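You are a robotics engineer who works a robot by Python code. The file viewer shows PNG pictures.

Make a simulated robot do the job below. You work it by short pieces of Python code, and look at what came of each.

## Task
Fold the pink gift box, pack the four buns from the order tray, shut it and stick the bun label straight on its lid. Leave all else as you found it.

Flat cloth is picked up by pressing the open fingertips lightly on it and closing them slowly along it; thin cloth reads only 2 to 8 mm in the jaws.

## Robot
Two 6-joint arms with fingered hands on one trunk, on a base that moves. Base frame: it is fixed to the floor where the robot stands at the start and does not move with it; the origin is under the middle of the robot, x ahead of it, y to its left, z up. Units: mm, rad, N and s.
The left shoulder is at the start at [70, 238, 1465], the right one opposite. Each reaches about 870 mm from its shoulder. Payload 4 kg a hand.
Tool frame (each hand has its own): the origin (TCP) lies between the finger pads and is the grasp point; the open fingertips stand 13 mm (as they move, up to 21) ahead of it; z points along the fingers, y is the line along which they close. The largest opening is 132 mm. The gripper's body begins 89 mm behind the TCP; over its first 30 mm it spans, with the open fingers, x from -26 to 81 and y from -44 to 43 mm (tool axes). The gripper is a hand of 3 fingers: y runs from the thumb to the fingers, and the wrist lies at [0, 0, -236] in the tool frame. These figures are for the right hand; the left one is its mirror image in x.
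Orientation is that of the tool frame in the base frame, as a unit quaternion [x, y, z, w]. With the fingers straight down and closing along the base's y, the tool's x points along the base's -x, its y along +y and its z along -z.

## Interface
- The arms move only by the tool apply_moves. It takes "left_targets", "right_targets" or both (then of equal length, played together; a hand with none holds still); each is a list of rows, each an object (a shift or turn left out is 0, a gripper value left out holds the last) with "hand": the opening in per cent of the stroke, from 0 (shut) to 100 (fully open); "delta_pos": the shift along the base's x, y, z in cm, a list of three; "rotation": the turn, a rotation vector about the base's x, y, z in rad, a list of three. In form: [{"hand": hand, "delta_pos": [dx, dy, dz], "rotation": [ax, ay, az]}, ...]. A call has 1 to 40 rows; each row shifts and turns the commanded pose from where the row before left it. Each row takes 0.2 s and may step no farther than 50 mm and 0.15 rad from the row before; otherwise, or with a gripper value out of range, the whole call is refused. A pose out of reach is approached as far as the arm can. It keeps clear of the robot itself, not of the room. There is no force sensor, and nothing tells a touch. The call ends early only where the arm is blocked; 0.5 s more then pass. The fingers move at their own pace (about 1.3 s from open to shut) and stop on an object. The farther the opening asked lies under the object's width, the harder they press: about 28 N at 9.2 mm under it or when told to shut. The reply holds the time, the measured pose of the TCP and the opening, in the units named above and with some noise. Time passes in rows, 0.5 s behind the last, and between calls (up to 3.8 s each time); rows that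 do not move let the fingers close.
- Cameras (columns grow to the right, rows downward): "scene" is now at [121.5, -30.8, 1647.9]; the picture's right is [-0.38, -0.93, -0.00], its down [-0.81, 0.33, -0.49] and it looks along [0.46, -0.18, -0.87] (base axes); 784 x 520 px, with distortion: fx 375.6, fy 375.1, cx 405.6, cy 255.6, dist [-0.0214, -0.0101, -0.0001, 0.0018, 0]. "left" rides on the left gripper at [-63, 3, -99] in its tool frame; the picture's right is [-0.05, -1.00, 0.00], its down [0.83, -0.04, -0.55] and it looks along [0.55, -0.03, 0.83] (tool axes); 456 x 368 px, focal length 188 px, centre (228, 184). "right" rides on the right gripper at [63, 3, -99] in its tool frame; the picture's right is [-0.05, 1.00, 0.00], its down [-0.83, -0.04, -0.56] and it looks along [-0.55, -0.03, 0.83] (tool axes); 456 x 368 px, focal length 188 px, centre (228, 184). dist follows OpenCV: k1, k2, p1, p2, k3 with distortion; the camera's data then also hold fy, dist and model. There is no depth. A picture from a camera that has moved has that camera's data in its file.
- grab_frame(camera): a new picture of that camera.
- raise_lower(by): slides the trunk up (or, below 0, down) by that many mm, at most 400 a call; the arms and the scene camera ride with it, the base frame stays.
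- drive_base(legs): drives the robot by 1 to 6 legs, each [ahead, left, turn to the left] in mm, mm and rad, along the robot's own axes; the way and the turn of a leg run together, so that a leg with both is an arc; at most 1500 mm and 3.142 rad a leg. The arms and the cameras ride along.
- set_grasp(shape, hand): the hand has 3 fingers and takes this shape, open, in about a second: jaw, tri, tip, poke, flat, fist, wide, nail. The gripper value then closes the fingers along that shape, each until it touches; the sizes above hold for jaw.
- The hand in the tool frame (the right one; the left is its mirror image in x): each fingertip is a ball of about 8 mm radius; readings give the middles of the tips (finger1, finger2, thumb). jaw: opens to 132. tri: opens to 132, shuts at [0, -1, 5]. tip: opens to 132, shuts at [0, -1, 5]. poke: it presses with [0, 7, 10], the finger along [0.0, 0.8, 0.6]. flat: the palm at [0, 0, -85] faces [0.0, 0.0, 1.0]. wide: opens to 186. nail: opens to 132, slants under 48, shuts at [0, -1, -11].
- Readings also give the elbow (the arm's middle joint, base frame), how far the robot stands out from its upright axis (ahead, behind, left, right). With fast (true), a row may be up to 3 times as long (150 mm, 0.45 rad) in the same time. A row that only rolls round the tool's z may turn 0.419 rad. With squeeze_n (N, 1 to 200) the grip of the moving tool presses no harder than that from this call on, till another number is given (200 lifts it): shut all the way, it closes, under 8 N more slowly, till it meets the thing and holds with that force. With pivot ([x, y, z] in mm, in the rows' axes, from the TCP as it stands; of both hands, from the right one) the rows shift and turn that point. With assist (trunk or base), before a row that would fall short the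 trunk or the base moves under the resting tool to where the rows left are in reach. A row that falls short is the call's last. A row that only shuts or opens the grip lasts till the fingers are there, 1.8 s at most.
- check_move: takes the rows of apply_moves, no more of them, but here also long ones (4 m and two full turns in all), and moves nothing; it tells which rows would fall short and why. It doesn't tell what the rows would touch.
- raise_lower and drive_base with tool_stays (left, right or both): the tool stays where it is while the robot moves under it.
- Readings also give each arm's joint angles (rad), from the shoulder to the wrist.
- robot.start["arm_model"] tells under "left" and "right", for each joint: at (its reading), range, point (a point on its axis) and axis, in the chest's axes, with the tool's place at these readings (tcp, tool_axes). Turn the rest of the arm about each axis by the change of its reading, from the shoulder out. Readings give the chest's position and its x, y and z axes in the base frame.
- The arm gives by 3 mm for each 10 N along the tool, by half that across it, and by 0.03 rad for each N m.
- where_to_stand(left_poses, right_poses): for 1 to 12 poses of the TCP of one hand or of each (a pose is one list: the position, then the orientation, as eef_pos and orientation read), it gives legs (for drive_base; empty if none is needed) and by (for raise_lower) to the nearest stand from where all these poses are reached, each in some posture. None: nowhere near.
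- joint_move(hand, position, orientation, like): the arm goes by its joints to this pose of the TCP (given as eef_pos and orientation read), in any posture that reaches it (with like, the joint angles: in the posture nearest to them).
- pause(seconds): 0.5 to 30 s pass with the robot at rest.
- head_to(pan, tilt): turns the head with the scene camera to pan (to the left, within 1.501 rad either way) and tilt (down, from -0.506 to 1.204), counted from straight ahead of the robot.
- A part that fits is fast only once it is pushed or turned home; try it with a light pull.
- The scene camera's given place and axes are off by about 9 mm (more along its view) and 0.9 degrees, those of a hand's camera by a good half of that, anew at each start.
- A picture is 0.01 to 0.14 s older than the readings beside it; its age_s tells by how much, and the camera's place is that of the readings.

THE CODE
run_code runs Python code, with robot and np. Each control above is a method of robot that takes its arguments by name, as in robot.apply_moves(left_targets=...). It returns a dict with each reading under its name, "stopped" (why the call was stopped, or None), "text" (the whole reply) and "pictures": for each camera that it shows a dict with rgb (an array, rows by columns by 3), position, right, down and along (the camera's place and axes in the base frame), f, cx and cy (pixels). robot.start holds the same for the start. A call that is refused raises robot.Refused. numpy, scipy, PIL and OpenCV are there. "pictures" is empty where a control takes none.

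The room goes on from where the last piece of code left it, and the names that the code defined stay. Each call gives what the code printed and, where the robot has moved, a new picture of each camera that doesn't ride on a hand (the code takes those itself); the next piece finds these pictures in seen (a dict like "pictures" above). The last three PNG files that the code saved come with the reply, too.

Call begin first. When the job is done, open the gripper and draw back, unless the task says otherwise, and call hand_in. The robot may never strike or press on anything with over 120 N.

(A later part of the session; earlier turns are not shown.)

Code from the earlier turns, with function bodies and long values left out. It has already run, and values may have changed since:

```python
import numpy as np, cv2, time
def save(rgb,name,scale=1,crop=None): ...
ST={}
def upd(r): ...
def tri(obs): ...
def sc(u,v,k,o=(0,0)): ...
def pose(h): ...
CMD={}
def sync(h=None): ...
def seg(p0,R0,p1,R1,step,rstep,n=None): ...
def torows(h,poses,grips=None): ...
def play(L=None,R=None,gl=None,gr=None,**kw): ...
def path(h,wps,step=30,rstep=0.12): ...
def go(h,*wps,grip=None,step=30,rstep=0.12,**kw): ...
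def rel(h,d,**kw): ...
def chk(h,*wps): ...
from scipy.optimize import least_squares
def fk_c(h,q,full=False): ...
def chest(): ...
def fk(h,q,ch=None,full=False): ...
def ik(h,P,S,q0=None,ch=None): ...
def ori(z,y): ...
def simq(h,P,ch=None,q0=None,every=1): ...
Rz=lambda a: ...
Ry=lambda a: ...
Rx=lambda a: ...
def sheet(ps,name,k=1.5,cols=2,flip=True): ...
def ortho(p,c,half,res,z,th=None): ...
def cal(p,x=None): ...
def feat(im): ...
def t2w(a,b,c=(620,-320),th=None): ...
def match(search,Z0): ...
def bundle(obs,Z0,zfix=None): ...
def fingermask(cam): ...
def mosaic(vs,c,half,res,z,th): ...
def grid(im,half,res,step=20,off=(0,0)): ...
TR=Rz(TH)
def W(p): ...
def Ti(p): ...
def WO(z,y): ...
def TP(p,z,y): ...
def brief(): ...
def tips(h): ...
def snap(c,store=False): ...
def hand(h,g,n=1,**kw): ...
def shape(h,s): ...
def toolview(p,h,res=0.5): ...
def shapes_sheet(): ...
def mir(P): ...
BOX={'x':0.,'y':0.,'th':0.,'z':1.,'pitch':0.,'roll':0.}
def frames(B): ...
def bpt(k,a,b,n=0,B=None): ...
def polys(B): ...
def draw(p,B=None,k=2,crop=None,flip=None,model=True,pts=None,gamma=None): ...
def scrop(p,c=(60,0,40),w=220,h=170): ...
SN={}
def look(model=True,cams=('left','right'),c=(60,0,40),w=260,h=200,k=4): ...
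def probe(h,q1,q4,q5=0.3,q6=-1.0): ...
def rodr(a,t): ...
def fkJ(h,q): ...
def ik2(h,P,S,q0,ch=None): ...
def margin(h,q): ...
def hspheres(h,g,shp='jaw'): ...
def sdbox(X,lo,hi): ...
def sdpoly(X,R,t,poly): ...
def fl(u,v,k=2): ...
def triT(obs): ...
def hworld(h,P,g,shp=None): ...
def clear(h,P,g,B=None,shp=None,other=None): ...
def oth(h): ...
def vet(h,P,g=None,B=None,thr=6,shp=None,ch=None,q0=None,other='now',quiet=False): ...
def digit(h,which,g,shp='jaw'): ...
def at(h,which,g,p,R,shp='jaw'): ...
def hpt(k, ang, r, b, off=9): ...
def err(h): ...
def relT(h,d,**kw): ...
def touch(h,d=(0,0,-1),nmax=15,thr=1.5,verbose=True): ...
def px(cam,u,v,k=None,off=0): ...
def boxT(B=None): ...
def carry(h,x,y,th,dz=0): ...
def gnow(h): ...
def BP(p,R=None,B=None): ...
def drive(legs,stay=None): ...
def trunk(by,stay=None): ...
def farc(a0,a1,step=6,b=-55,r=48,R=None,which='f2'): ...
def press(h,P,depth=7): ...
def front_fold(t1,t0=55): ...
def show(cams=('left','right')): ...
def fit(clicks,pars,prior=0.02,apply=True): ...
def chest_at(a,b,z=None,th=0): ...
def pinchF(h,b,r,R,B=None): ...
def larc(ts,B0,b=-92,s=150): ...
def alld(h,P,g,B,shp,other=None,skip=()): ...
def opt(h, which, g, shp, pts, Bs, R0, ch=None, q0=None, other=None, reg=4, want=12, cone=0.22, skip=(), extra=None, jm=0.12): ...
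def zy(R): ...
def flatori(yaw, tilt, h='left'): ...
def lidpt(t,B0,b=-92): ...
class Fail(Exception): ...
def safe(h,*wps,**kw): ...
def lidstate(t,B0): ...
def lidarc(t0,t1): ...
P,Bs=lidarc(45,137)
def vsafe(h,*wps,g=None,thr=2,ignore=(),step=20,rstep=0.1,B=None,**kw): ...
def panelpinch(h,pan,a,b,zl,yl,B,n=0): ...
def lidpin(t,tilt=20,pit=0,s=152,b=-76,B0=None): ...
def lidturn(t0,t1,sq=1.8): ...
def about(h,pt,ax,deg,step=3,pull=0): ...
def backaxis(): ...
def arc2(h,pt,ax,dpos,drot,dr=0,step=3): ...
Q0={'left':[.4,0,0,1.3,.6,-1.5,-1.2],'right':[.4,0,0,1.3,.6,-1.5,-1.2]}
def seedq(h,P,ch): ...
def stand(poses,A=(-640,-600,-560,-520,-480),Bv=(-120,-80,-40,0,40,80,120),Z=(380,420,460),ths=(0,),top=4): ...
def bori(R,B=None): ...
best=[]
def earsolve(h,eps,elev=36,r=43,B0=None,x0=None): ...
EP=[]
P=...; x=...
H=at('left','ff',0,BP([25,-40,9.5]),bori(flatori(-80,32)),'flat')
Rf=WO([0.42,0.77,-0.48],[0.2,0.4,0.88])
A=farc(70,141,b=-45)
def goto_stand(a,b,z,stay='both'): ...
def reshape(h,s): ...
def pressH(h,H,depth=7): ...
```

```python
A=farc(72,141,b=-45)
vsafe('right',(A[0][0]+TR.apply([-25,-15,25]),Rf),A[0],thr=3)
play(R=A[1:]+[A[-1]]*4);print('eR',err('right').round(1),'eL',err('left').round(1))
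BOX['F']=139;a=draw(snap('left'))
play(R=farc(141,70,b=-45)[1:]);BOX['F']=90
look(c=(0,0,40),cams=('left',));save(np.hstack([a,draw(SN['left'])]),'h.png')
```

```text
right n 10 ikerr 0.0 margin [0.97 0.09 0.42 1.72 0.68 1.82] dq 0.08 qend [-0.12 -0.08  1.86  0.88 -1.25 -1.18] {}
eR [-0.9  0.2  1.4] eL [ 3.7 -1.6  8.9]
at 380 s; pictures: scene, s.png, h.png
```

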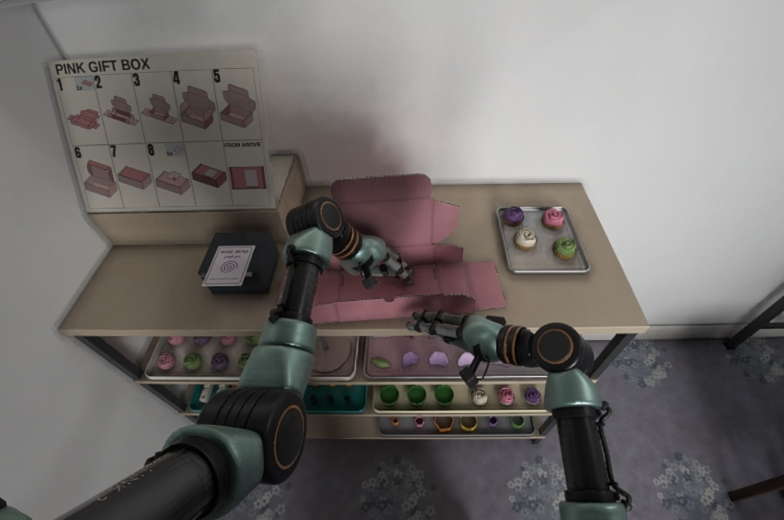

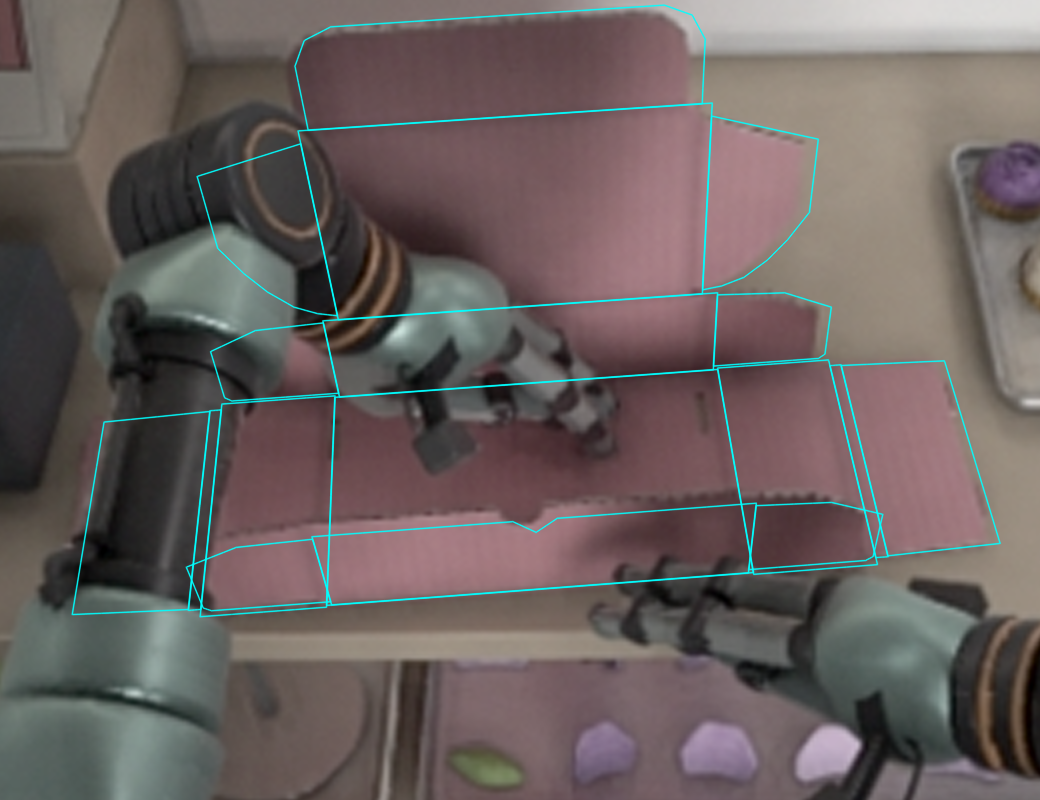

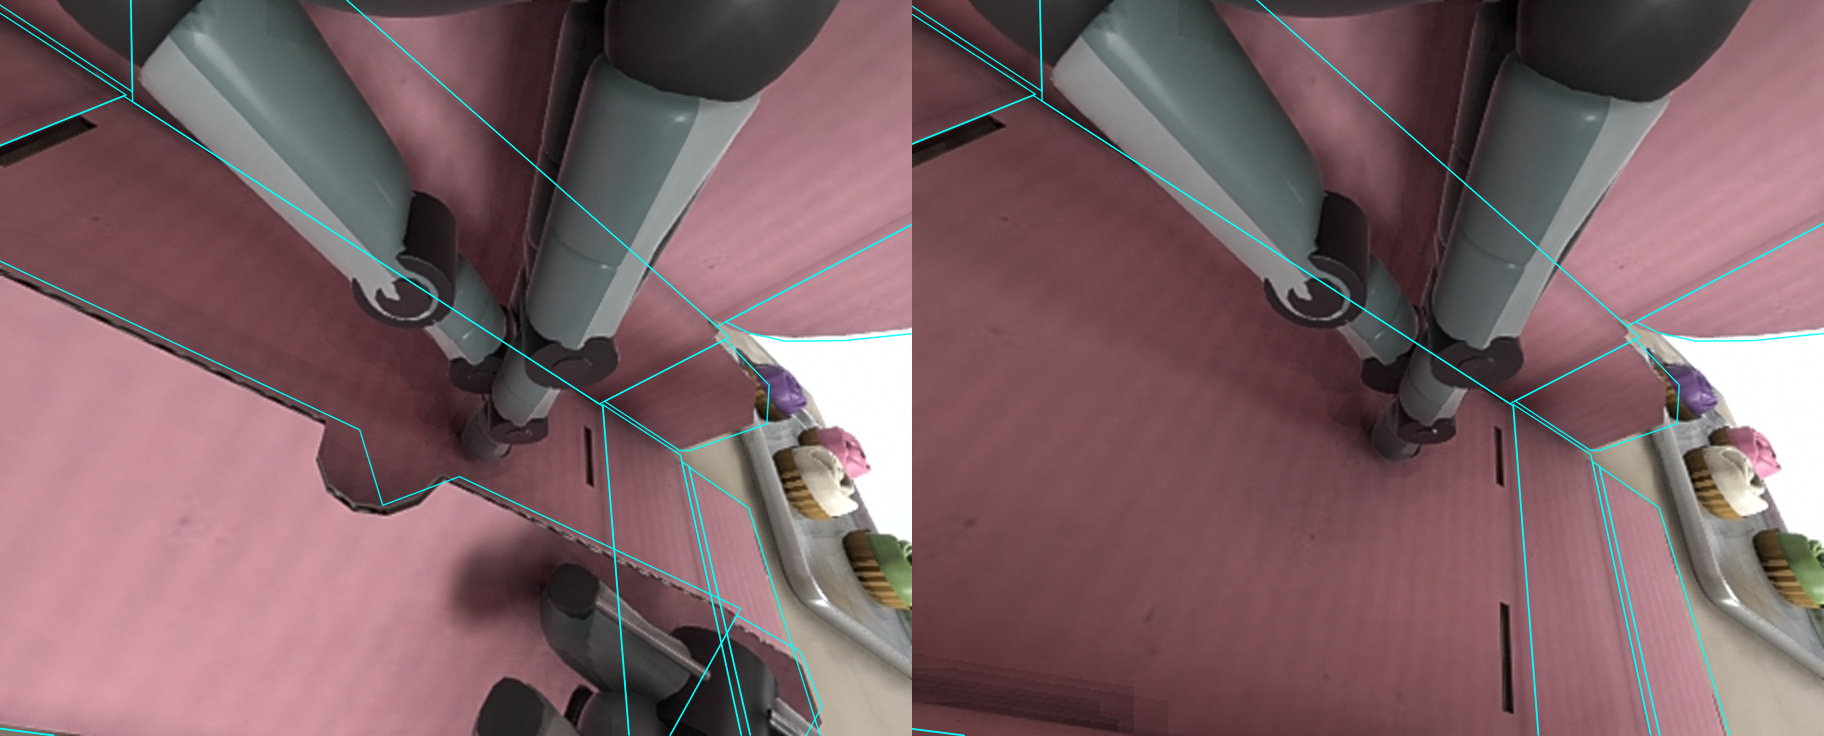

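```python
BOX.update(y=3,F=94)
print(ST['left_fingertips'])
vsafe('right',CMD['right'][0]+TR.apply([-25,-30,50]),TP([-50,-200,150],[0.25,0.7,-0.65],[0.6,0.4,0.7]),thr=5)
reshape('right','wide')
VR3=TP([-25,-150,110],[0.0,0.85,-0.52],[1,0,0])
vsafe('right',VR3,g=100,thr=6)
upd(robot.pause(seconds=0.5));look(c=(0,0,40),model=False)
```

```text
[[-12.0, 16.3, 15.6], [11.9, 23.3, 16.4], [0.1, 21.8, 2.1]]
right n 12 ikerr 0.0 margin [0.98 0.11 0.44 1.74 0.36 1.85] dq 0.11 qend [ 0.37  0.33  1.75  1.12 -1.65 -0.46] {}
right n 10 ikerr 0.0 margin [1.54 0.41 0.8  1.67 0.27 2.61] dq 0.07 qend [ 0.56  0.17  1.24  1.19 -1.73  0.18] {}
at 388 s; pictures: scene, s.png, h.png
```

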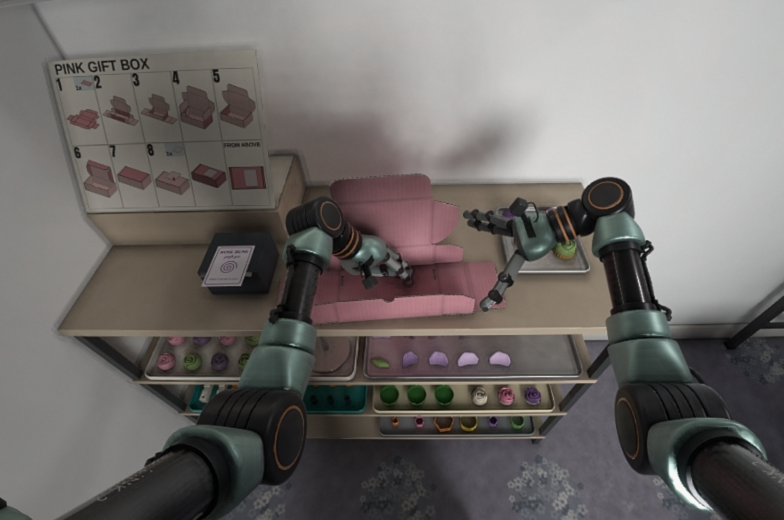

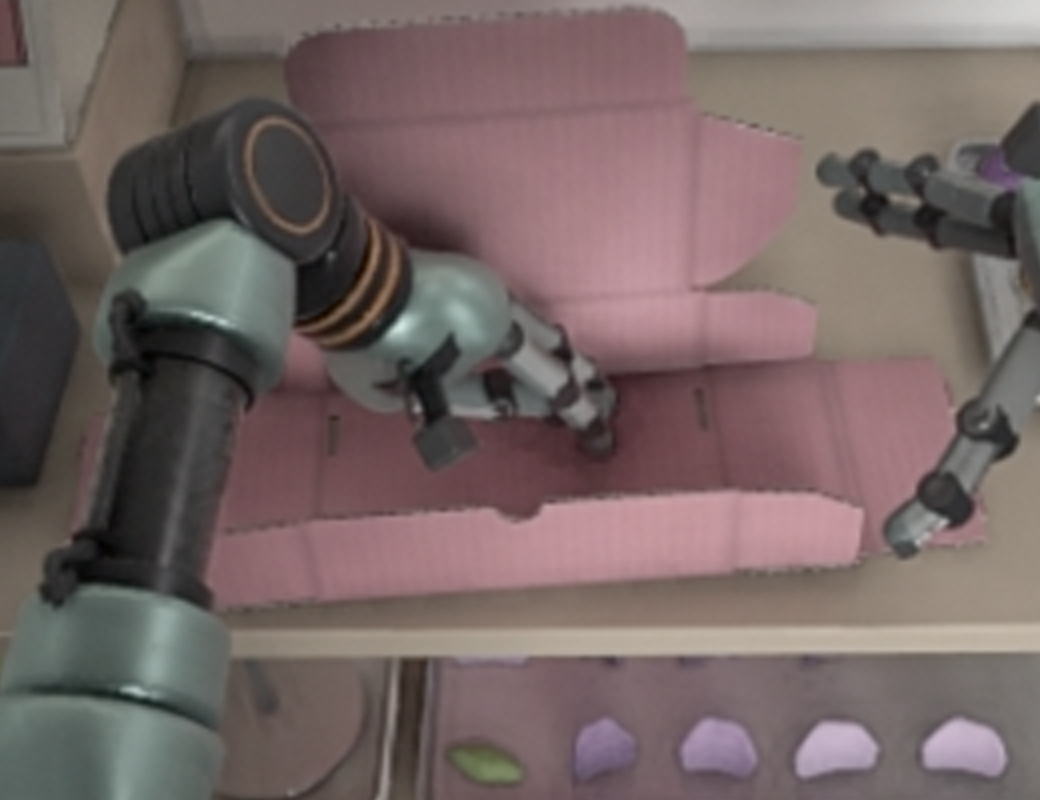

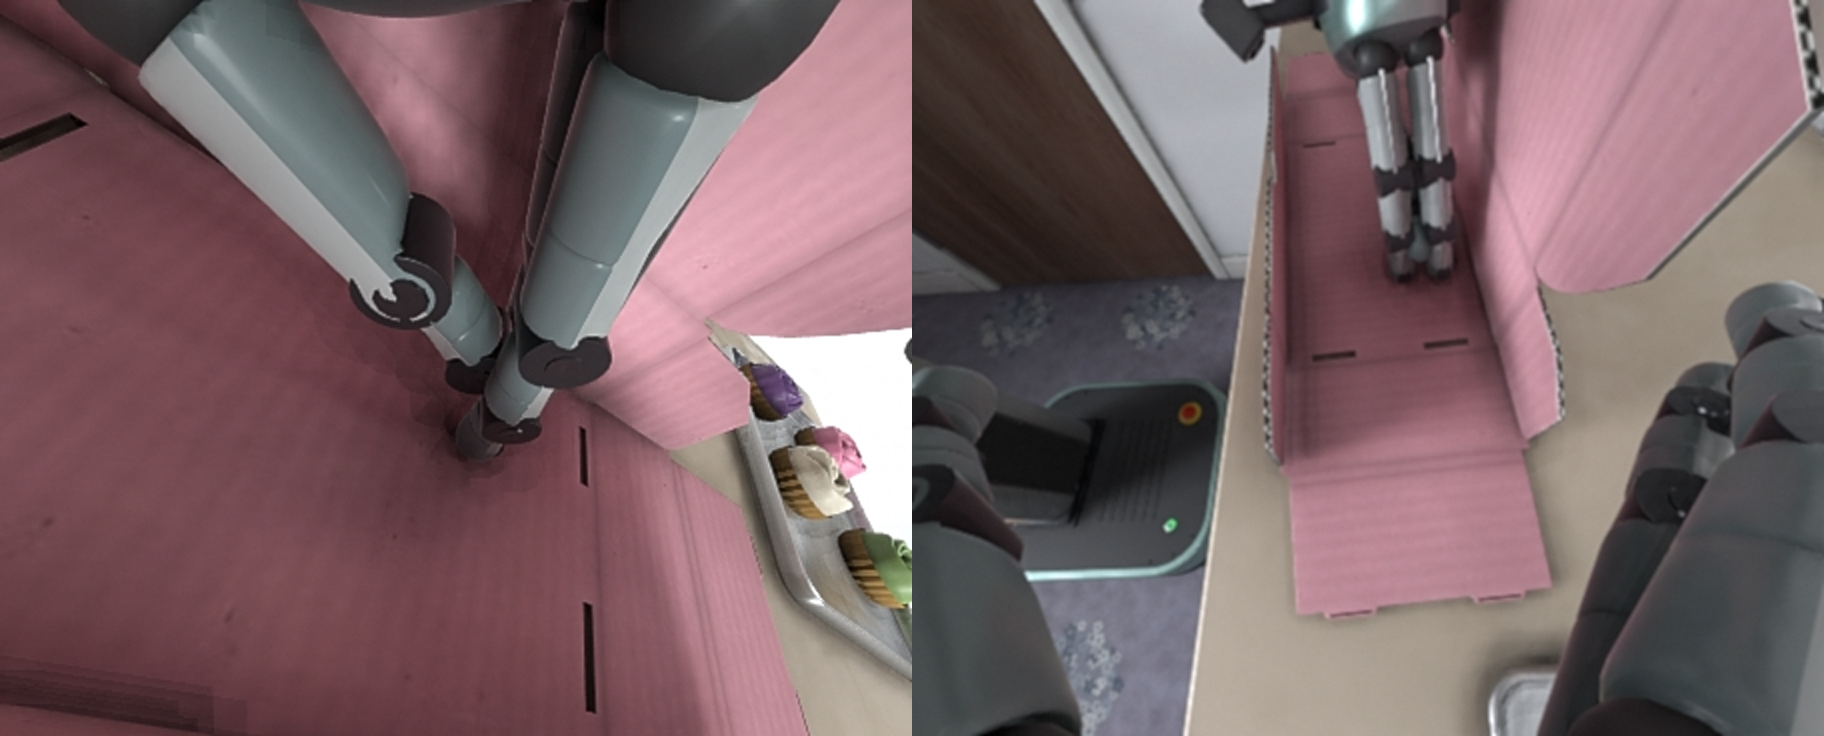

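```python
fit([('right','base',33.5,-96.8,1445,343),('right','base',-33.5,-96.8,1334,356),('right','base',-33.5,96.8,1319,145),('right','iR',58.5,-224.8,1551,586),('right','iR',-58.5,-224.8,1298,613),('right','eBR',106,-160.3,1562,417),('right','eFR',-106,-160.3,1270,456),('right','eFL',-106,160.3,1272,48),('right','F',-113,0,1273,180),('right','lid',125,-92.5,1536,275),
('left','base',33.5,-96.8,584,456),('left','base',-33.5,-96.8,590,658),
('scene','wR',224,-142,801,138),('scene','F',-113,0,520,519),('scene','eFR',-106,-160.3,862,508),('scene','base',33.5,96.8,333,435)],['x','y','th','B','F','lid'])
print(ST['left_fingertips']);show(('right',))
```

```text
{'x': -17.8, 'y': 1.3, 'th': 4.5, 'B': 86.3, 'F': 97.0, 'lid': 4.1} res [0.8 0.8 0.7 1.  1.  1.3 1.6 1.8 1.7 5.2 0.3 1.8 2.2 1.4 2.7 1. ]
[[-11.7, 12.7, 15.4], [11.9, 23.3, 16.4], [0.1, 22.6, 1.5]]
at 388 s; pictures: h.png
```

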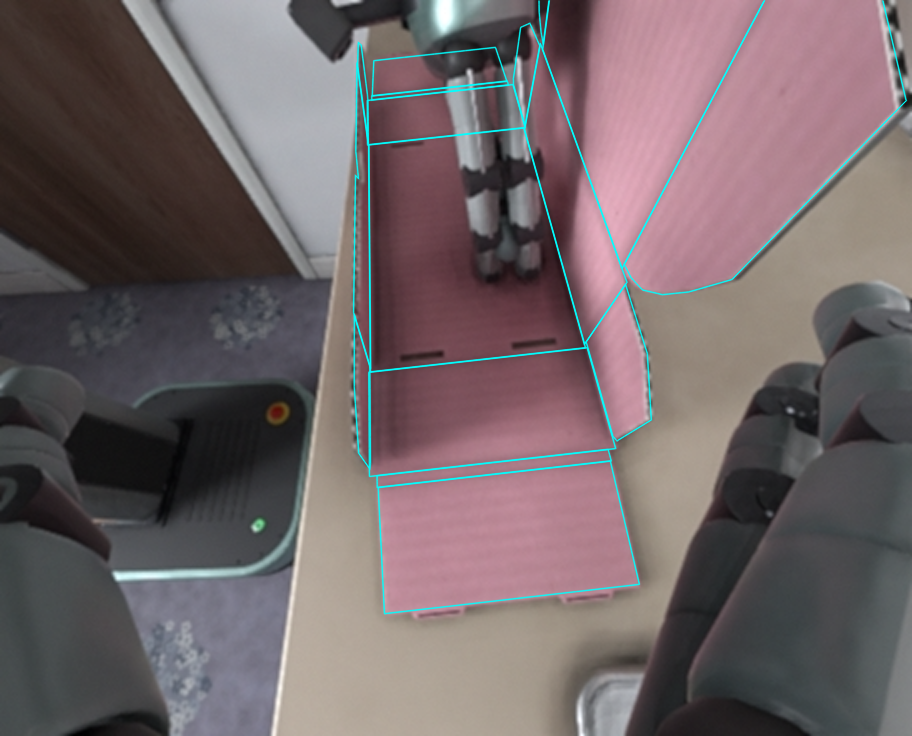

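```python
relT('left',[0,0,12],step=4);hand('left',None,3);print(ST['left_fingertips'])
H=at('left','ff',0,BP([20,-25,9.5]),bori(flatori(-82,38)),'flat')
print({k:(round(v[0]),v[1]) for k,v in clear('left',H,0).items() if v[0]<15})
safe('left',(H[0]+[0,0,6],H[1]));pressH('left',H,4.5)
reshape('right','jaw')
Ru=bori(WO([0.05,0.6,-0.8],[1,0,0]))
def uarc(t0,t1,b=-78):
    ts=np.linspace(t0,t1,int(np.ceil(abs(t1-t0)/5))+1)
    return [at('right','f2',30,BP(hpt(-1,t,38,b,-9)),Ru) for t in ts],[dict(BOX,F=min(t,BOX['F'])) for t in ts]
P,Bs=uarc(108,58);vet('right',P,30,B=Bs,thr=10)
vsafe('right',(P[0][0]+TR.apply([0,-25,55]),Ru),g=30,thr=5);hand('right',30)
vsafe('right',P[0],thr=2)
def unfold(t1):
    P,_=uarc(108,t1);play(R=P[1:]+[P[-1]]*2);BOX['F']=t1;a=draw(snap('right'));print(err('right').round(1),ST['left_fingertips'])
    play(R=P[::-1][1:]);BOX['F']=90;hand('right',None,2);SN['right']=snap('right');save(np.hstack([a,draw(SN['right'])]),'h.png')
unfold(58)
```

```text
[[-11.4, 16.3, 15.2], [12.6, 24.1, 16.9], [-0.2, 23.1, 0.9]]
{'table': (2, 'f1T'), 'base': (-1, 'f1T'), 'F': (12, 'cam')}
press [ 2.4 -0.6  7.6] [ 8.7 12.5 25.5]
Traceback (most recent call last):
  File "code82", line 6, in <module>
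    reshape('right','jaw')
    ~~~~~~~^^^^^^^^^^^^^^^
  File "code78", line 13, in reshape
    if w<8: raise Fail(f'no room to reshape {w}')
            ^^^^^^^^^^^^^^^^^^^^^^^^^^^^^^^^^^^^^
Fail: no room to reshape 0.547058437081752
at 393 s; pictures: scene
```

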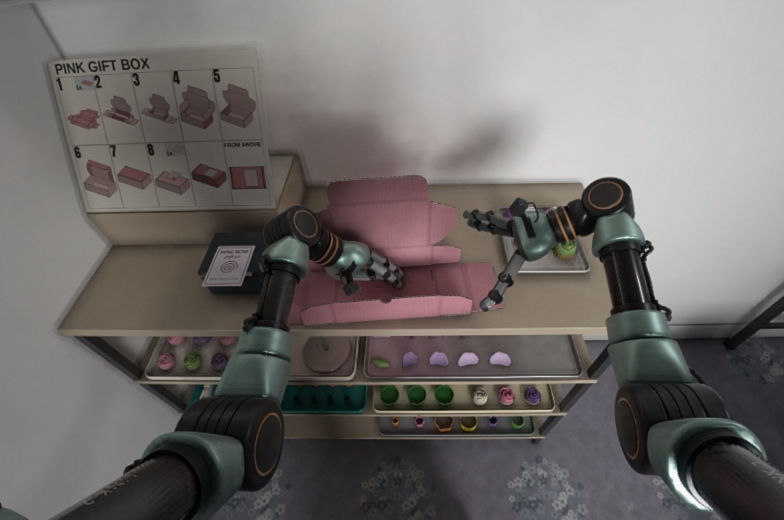

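```python
print(ST['left_fingertips'])
vsafe('right',TP([-45,-185,135],[0.0,0.8,-0.6],[1,0,0]),thr=5)
reshape('right','jaw')
look(c=(0,0,40),model=False)
```

```text
[[-11.9, 16.3, 15.1], [11.7, 24.1, 16.6], [-0.2, 24.0, -0.3]]
right n 3 ikerr 0.0 margin [1.68 0.43 0.96 1.65 0.19 2.71] dq 0.06 qend [ 0.52  0.26  1.42  1.21 -1.82  0.29] {}
at 395 s; pictures: scene, s.png, h.png
```

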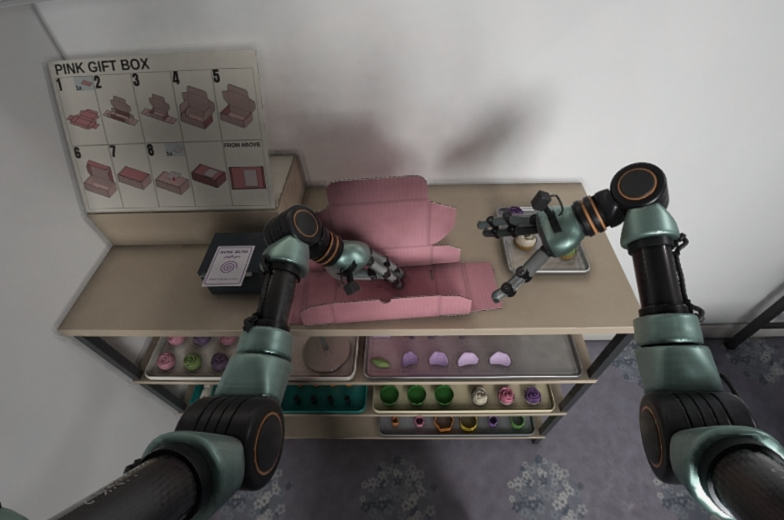

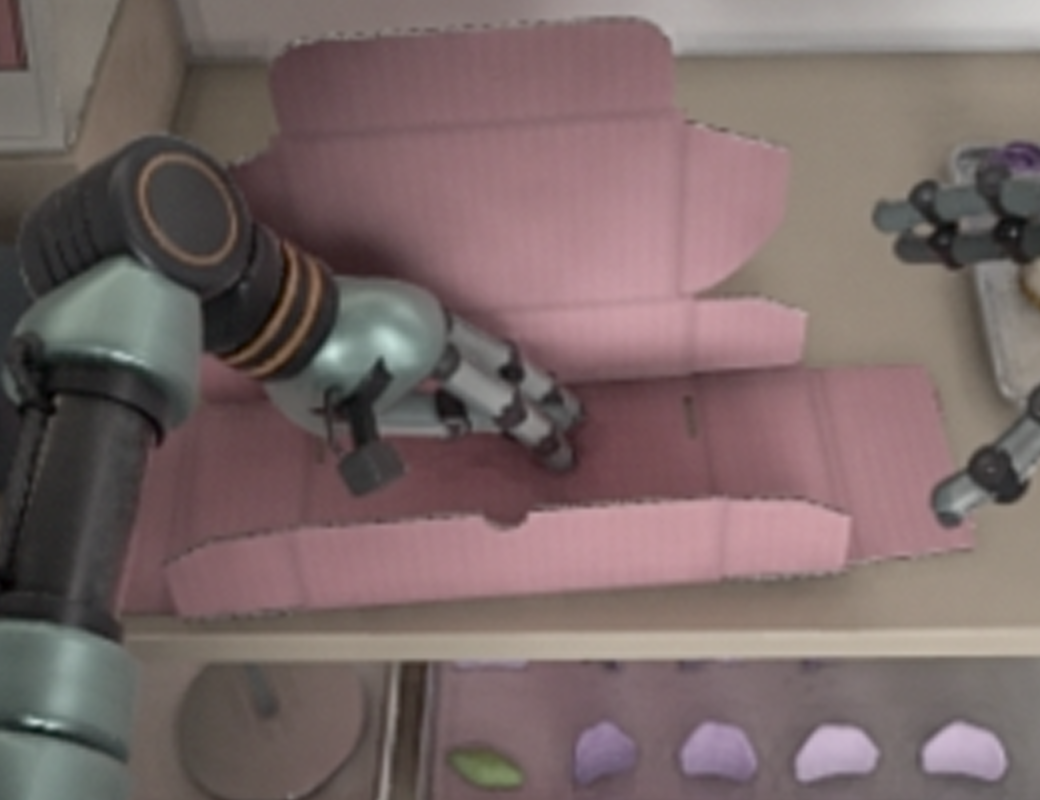

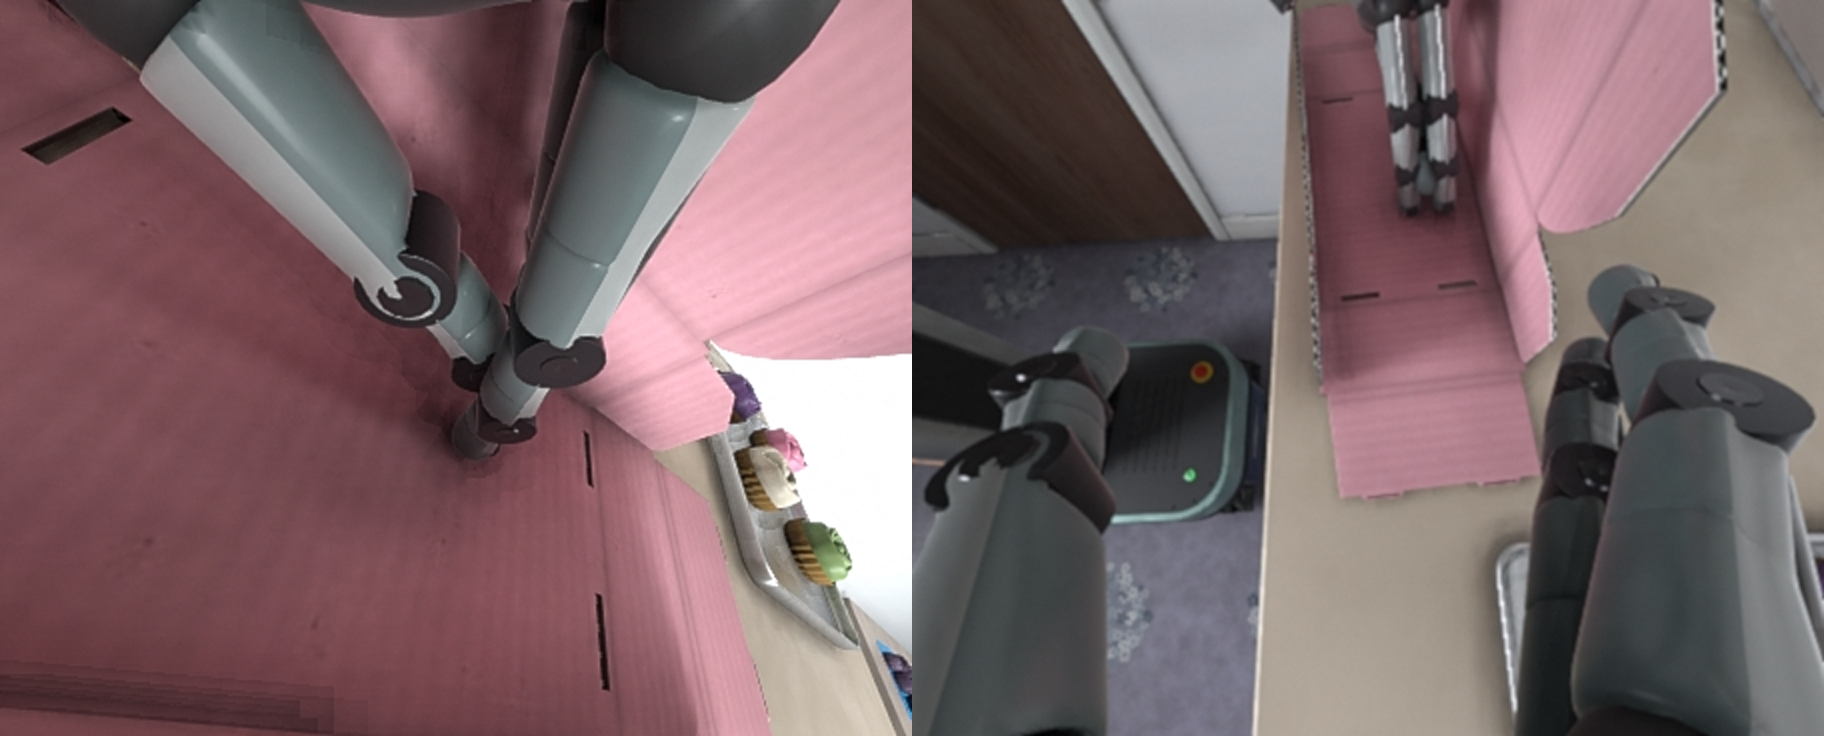

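```python
fit([('right','base',33.5,-96.8,1457,285),('right','base',-33.5,-96.8,1359,297),('right','base',-33.5,96.8,1337,100),('right','iR',58.5,-224.8,1540,476),('right','iR',-58.5,-224.8,1340,497),('right','eBR',106,-160.3,1553,338),('right','eFR',-106,-160.3,1316,365),
('left','base',33.5,-96.8,589,458),('left','base',-33.5,-96.8,602,642),('left','base',33.5,96.8,78,136),
('scene','wR',224,-142,789,148),('scene','F',-113,0,505,526),('scene','eFR',-106,-160.3,850,514),('scene','eFL',-106,160.3,166,563)],['x','y','th','B','F','lid'])
Ru=bori(WO([0.05,0.6,-0.8],[1,0,0]))
def uarc(t0,t1,b=-78):
    ts=np.linspace(t0,t1,int(np.ceil(abs(t1-t0)/5))+1)
    return [at('right','f2',30,BP(hpt(-1,t,38,b,-9)),Ru) for t in ts],[dict(BOX,F=min(t,BOX['F'])) for t in ts]
P,Bs=uarc(108,58);vet('right',P,30,B=Bs,thr=10)
vsafe('right',(P[0][0]+TR.apply([0,-25,55]),Ru),g=30,thr=5);hand('right',30)
vsafe('right',P[0],thr=2)
def unfold(t1):
    P,_=uarc(108,t1);play(R=P[1:]+[P[-1]]*2);BOX['F']=t1;a=draw(snap('right'));print(err('right').round(1),ST['left_fingertips'])
    play(R=P[::-1][1:]);BOX['F']=90;hand('right',None,2);SN['right']=snap('right');save(np.hstack([a,draw(SN['right'])]),'h.png')
unfold(58)
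```

```text
{'x': -20.3, 'y': 8.6, 'th': 4.3, 'B': 87.0, 'F': 95.5, 'lid': 3.6} res [1.4 0.7 1.2 1.2 0.7 1.7 2.  1.5 1.3 1.2 1.6 1.2 1.6 1.4]
right n 11 ikerr 0.2 margin [ 1.41 -0.05  0.8   2.38  0.12  2.83] dq 0.02 qend [ 0.25 -0.21  1.71  0.47 -1.89  0.16] {'F': (-0.9, 'f1T', 3)}
right n 6 ikerr 0.0 margin [1.56 0.05 0.84 1.74 0.04 2.68] dq 0.13 qend [ 0.41 -0.13  1.67  0.58 -1.97  0.26] {}
right n 4 ikerr 0.0 margin [ 1.5  -0.02  0.87  2.31  0.07  2.77] dq 0.04 qend [ 0.35 -0.19  1.56  0.49 -1.83  0.16] {'F': (4.3, 'f2T', 1)}
Traceback (most recent call last):
  File "code84", line 11, in <module>
    vsafe('right',P[0],thr=2)
    ~~~~~^^^^^^^^^^^^^^^^^^^^
  File "code63", line 8, in vsafe
    return safe(h,*wps,grip=g,step=step,rstep=rstep,**kw)
  File "code58", line 6, in safe
    if not t.startswith('every'): raise Fail(h+' '+t[:400])
                                  ^^^^^^^^^^^^^^^^^^^^^^^^^
Fail: right right hand would fall short: row 1 (row 1: the arm would meet the robot's body; short by 23.0 mm and 0.0 rad; the last pose is in reach with the trunk moved by 100.0 mm; with assist the robot looks for a place from which the rows are in reach)
right fingertips at the last pose, as now bent (base frame): [[453.0, -364.0, 898.0], [451.0, -383.0, 884.0], [394.0, -371.0, 889.0]]
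at 398 s; pictures: scene
```

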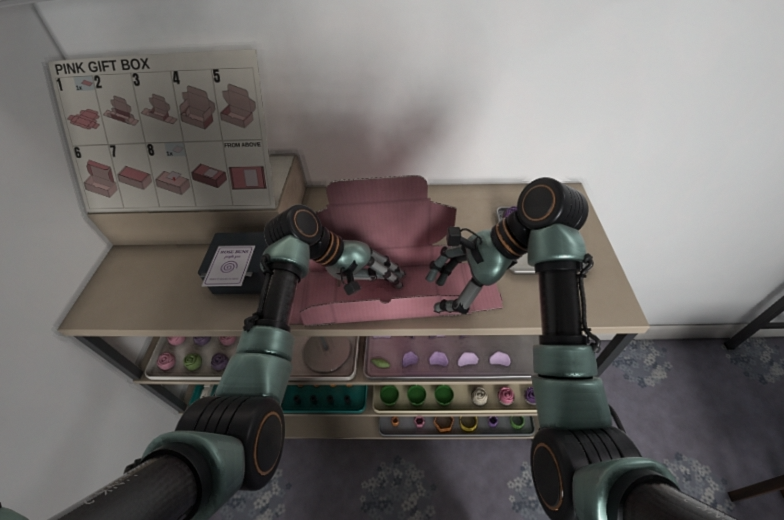

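```python
Ru=bori(WO([0.05,0.74,-0.67],[1,0,0]))
P,Bs=uarc(110,58);vet('right',P,30,B=Bs,thr=10)
vsafe('right',(P[0][0]+TR.apply([0,-25,50]),Ru),P[0],thr=2)
def unfold(t1):
    P,_=uarc(110,t1);t=chk('right',*P[1:])
    if not t.startswith('every'): raise Fail(t)
    play(R=P[1:]+[P[-1]]*2);BOX['F']=t1;a=draw(snap('right'));print(err('right').round(1),ST['left_fingertips'])
    play(R=P[::-1][1:]);BOX['F']=90;hand('right',None,2);SN['right']=snap('right');save(np.hstack([a,draw(SN['right'])]),'h.png')
unfold(58)
```

```text
right n 12 ikerr 0.0 margin [1.39 0.07 0.86 2.09 0.22 2.81] dq 0.02 qend [ 0.24 -0.09  1.65  0.78 -1.79  0.19] {'F': (-1.6, 'f1T', 3)}
right n 5 ikerr 0.0 margin [1.49 0.09 0.87 2.   0.1  2.73] dq 0.14 qend [ 0.34 -0.08  1.49  0.78 -1.74  0.16] {}
[-0.8  0.7 -0.2] [[-11.7, 12.0, 14.1], [11.3, 23.8, 16.3], [0.8, 23.0, 0.1]]
at 406 s; pictures: scene, h.png
```

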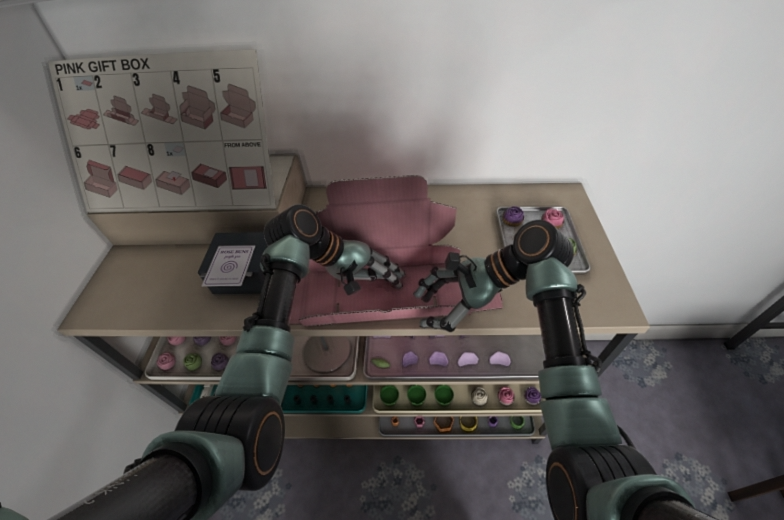

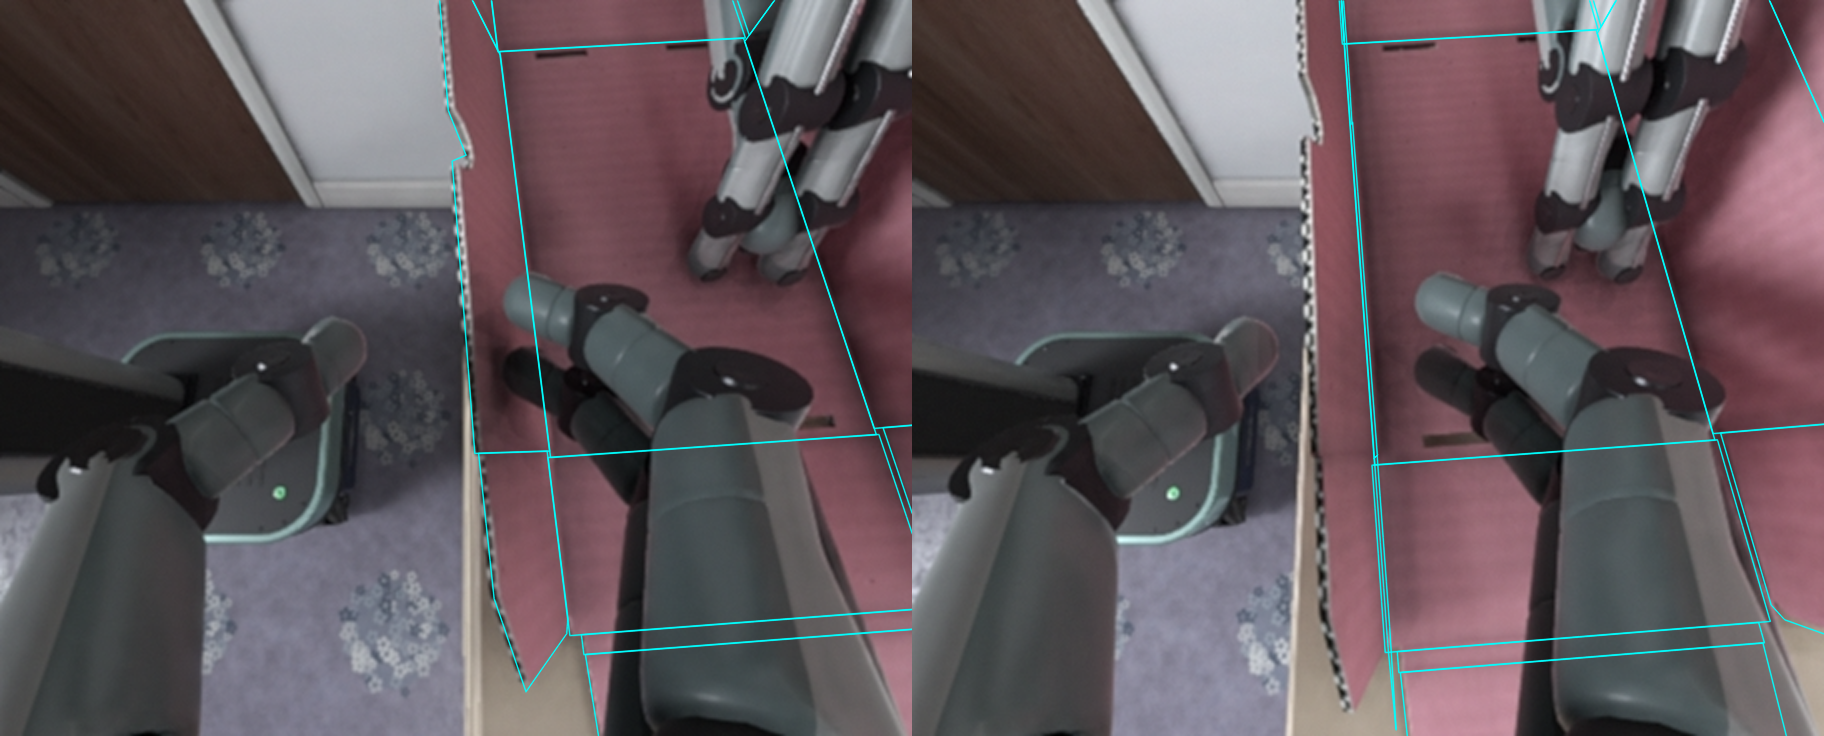

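```python
fit([('right','base',-33.5,96.8,1408,47),('right','F',-113,0,1320,135),('right','eFR',-106,-160.3,1349,711),('right','eFR',-68,-160.3,1386,652),('right','F',-123,-100.3,1314,458),('right','sR',65,-163,1770,622),('right','base',64,-102.7,1717,440)],['x','y','th','F'],prior=0.1)
show(('right',))
```

```text
{'x': -19.2, 'y': 8.6, 'th': 4.0, 'F': 75.6} res [0.9 3.2 8.3 2.4 0.1 0.5 0.5]
at 406 s; pictures: h.png
```

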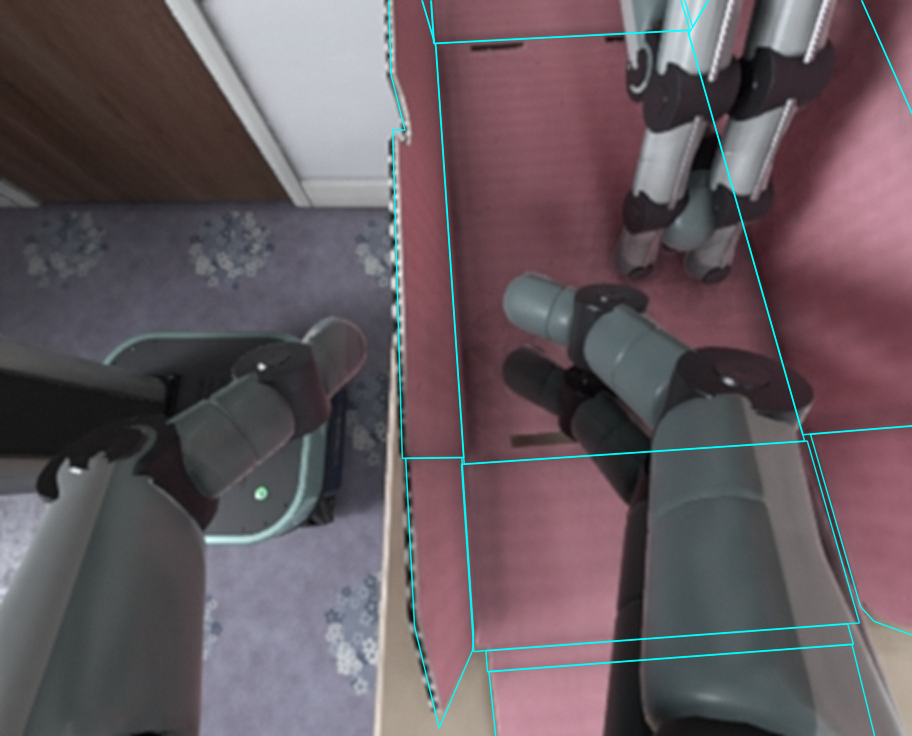

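```python
def tarc(t0,t1,b=-75):
    ts=np.linspace(t0,t1,int(np.ceil(abs(t1-t0)/5))+1)
    return [at('right','th',22,BP(hpt(-1,t,42,b,9)),Ru) for t in ts],[dict(BOX,F=max(t,75)) for t in ts]
P,Bs=tarc(65,132);vet('right',P,22,B=Bs,thr=10)
def infold(t1):
    P,_=tarc(68,t1);t=chk('right',*P)
    if not t.startswith('every'): raise Fail(t)
    go('right',P[0],grip=22,step=8)
    play(R=P[1:]+[P[-1]]*2);BOX['F']=t1;SN['rmax']=snap('right');a=draw(SN['rmax']);print(err('right').round(1),ST['left_fingertips'])
    play(R=P[::-1][1:-1]);BOX['F']=90;hand('right',None,2);SN['right']=snap('right');save(np.hstack([a,draw(SN['right'])]),'h.png')
infold(132)
```

```text
right n 15 ikerr 0.0 margin [1.51 0.11 0.87 2.07 0.28 2.86] dq 0.02 qend [ 0.51 -0.06  1.22  0.79 -1.67  0.1 ] {'F': (-0.3, 'thT', 14)}
[-3.1 -0.2 -0.4] [[-11.7, 12.0, 14.1], [11.3, 23.8, 16.3], [0.8, 23.0, 0.1]]
at 413 s; pictures: scene, h.png
```

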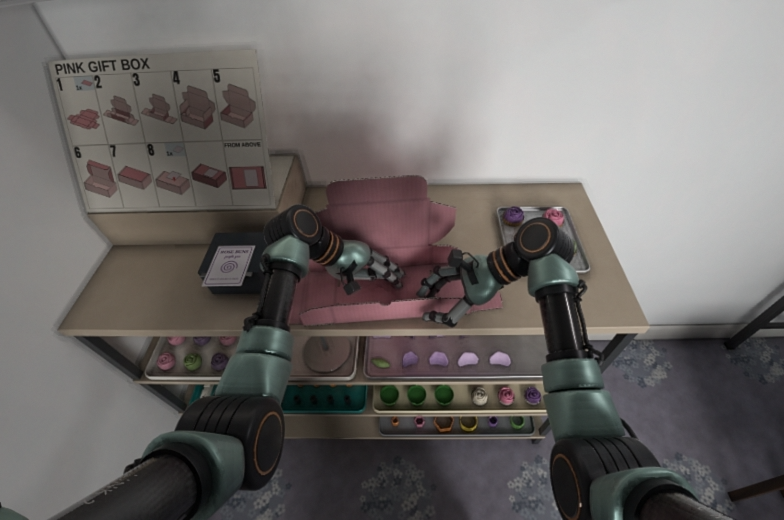

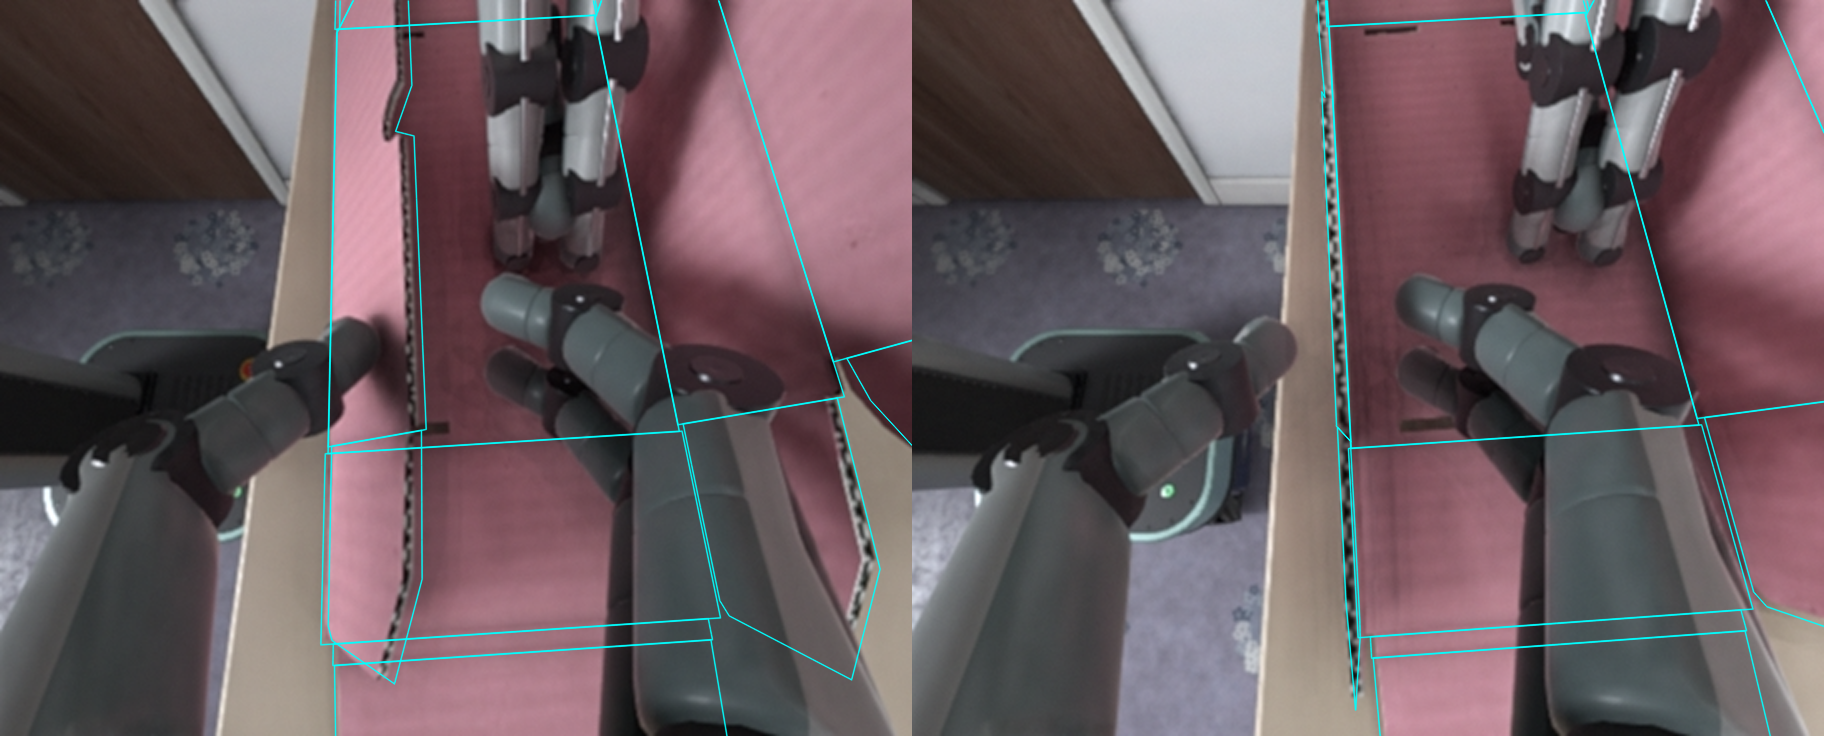

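```python
BOX.update(F=90.5,B=87.3,lid=2.5)
vsafe('right',CMD['right'][0]+TR.apply([0,-50,65]),TP([-35,-195,140],[0.0,0.8,-0.6],[1,0,0]),thr=2)
reshape('right','wide')
def earplan(h,top=135,elev=36,epss=None):
    x=None;EP=[]
    for eps in(epss if epss is not None else np.r_[np.arange(10,top-3,7.),top]):
        P,x,B=earsolve(h,eps,elev=elev,x0=x);EP.append((P,x[3],B))
    return EP
EP=earplan('right')
vet('right',[e[0] for e in EP],[e[1] for e in EP],B=[e[2] for e in EP],thr=8)
P0=EP[0][0]
vsafe('right',(P0[0]+TR.apply([0,-12,75]),P0[1]),thr=6);hand('right',92)
vsafe('right',P0,thr=3)
look(c=(0,-40,40),cams=('right',))
```

```text
right n 10 ikerr 0.0 margin [1.53 0.14 0.93 1.65 0.15 2.71] dq 0.06 qend [ 0.57  0.27  1.36  1.22 -1.83  0.27] {}
right n 19 ikerr 0.2 margin [1.66 0.23 0.49 1.85 0.36 2.89] dq 0.05 qend [ 0.6  -0.02  0.98  0.92 -1.59  0.  ] {'table': (6.4, 'f2T', 0), 'eFR': (-1.7, 'thM', 0), 'eBR': (-0.3, 'f1T', 13), 'sR': (4.0, 'f2T', 1), 'base': (4.3, 'f2T', 15)}
right n 4 ikerr 0.0 margin [1.74 0.4  0.73 1.69 0.19 2.77] dq 0.08 qend [ 0.67  0.14  1.08  1.07 -1.78  0.09] {}
right n 4 ikerr 0.0 margin [1.82 0.37 0.5  1.81 0.26 2.89] dq 0.07 qend [ 0.68  0.1   0.85  1.01 -1.64 -0.11] {}
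at 422 s; pictures: scene, s.png, h.png
```

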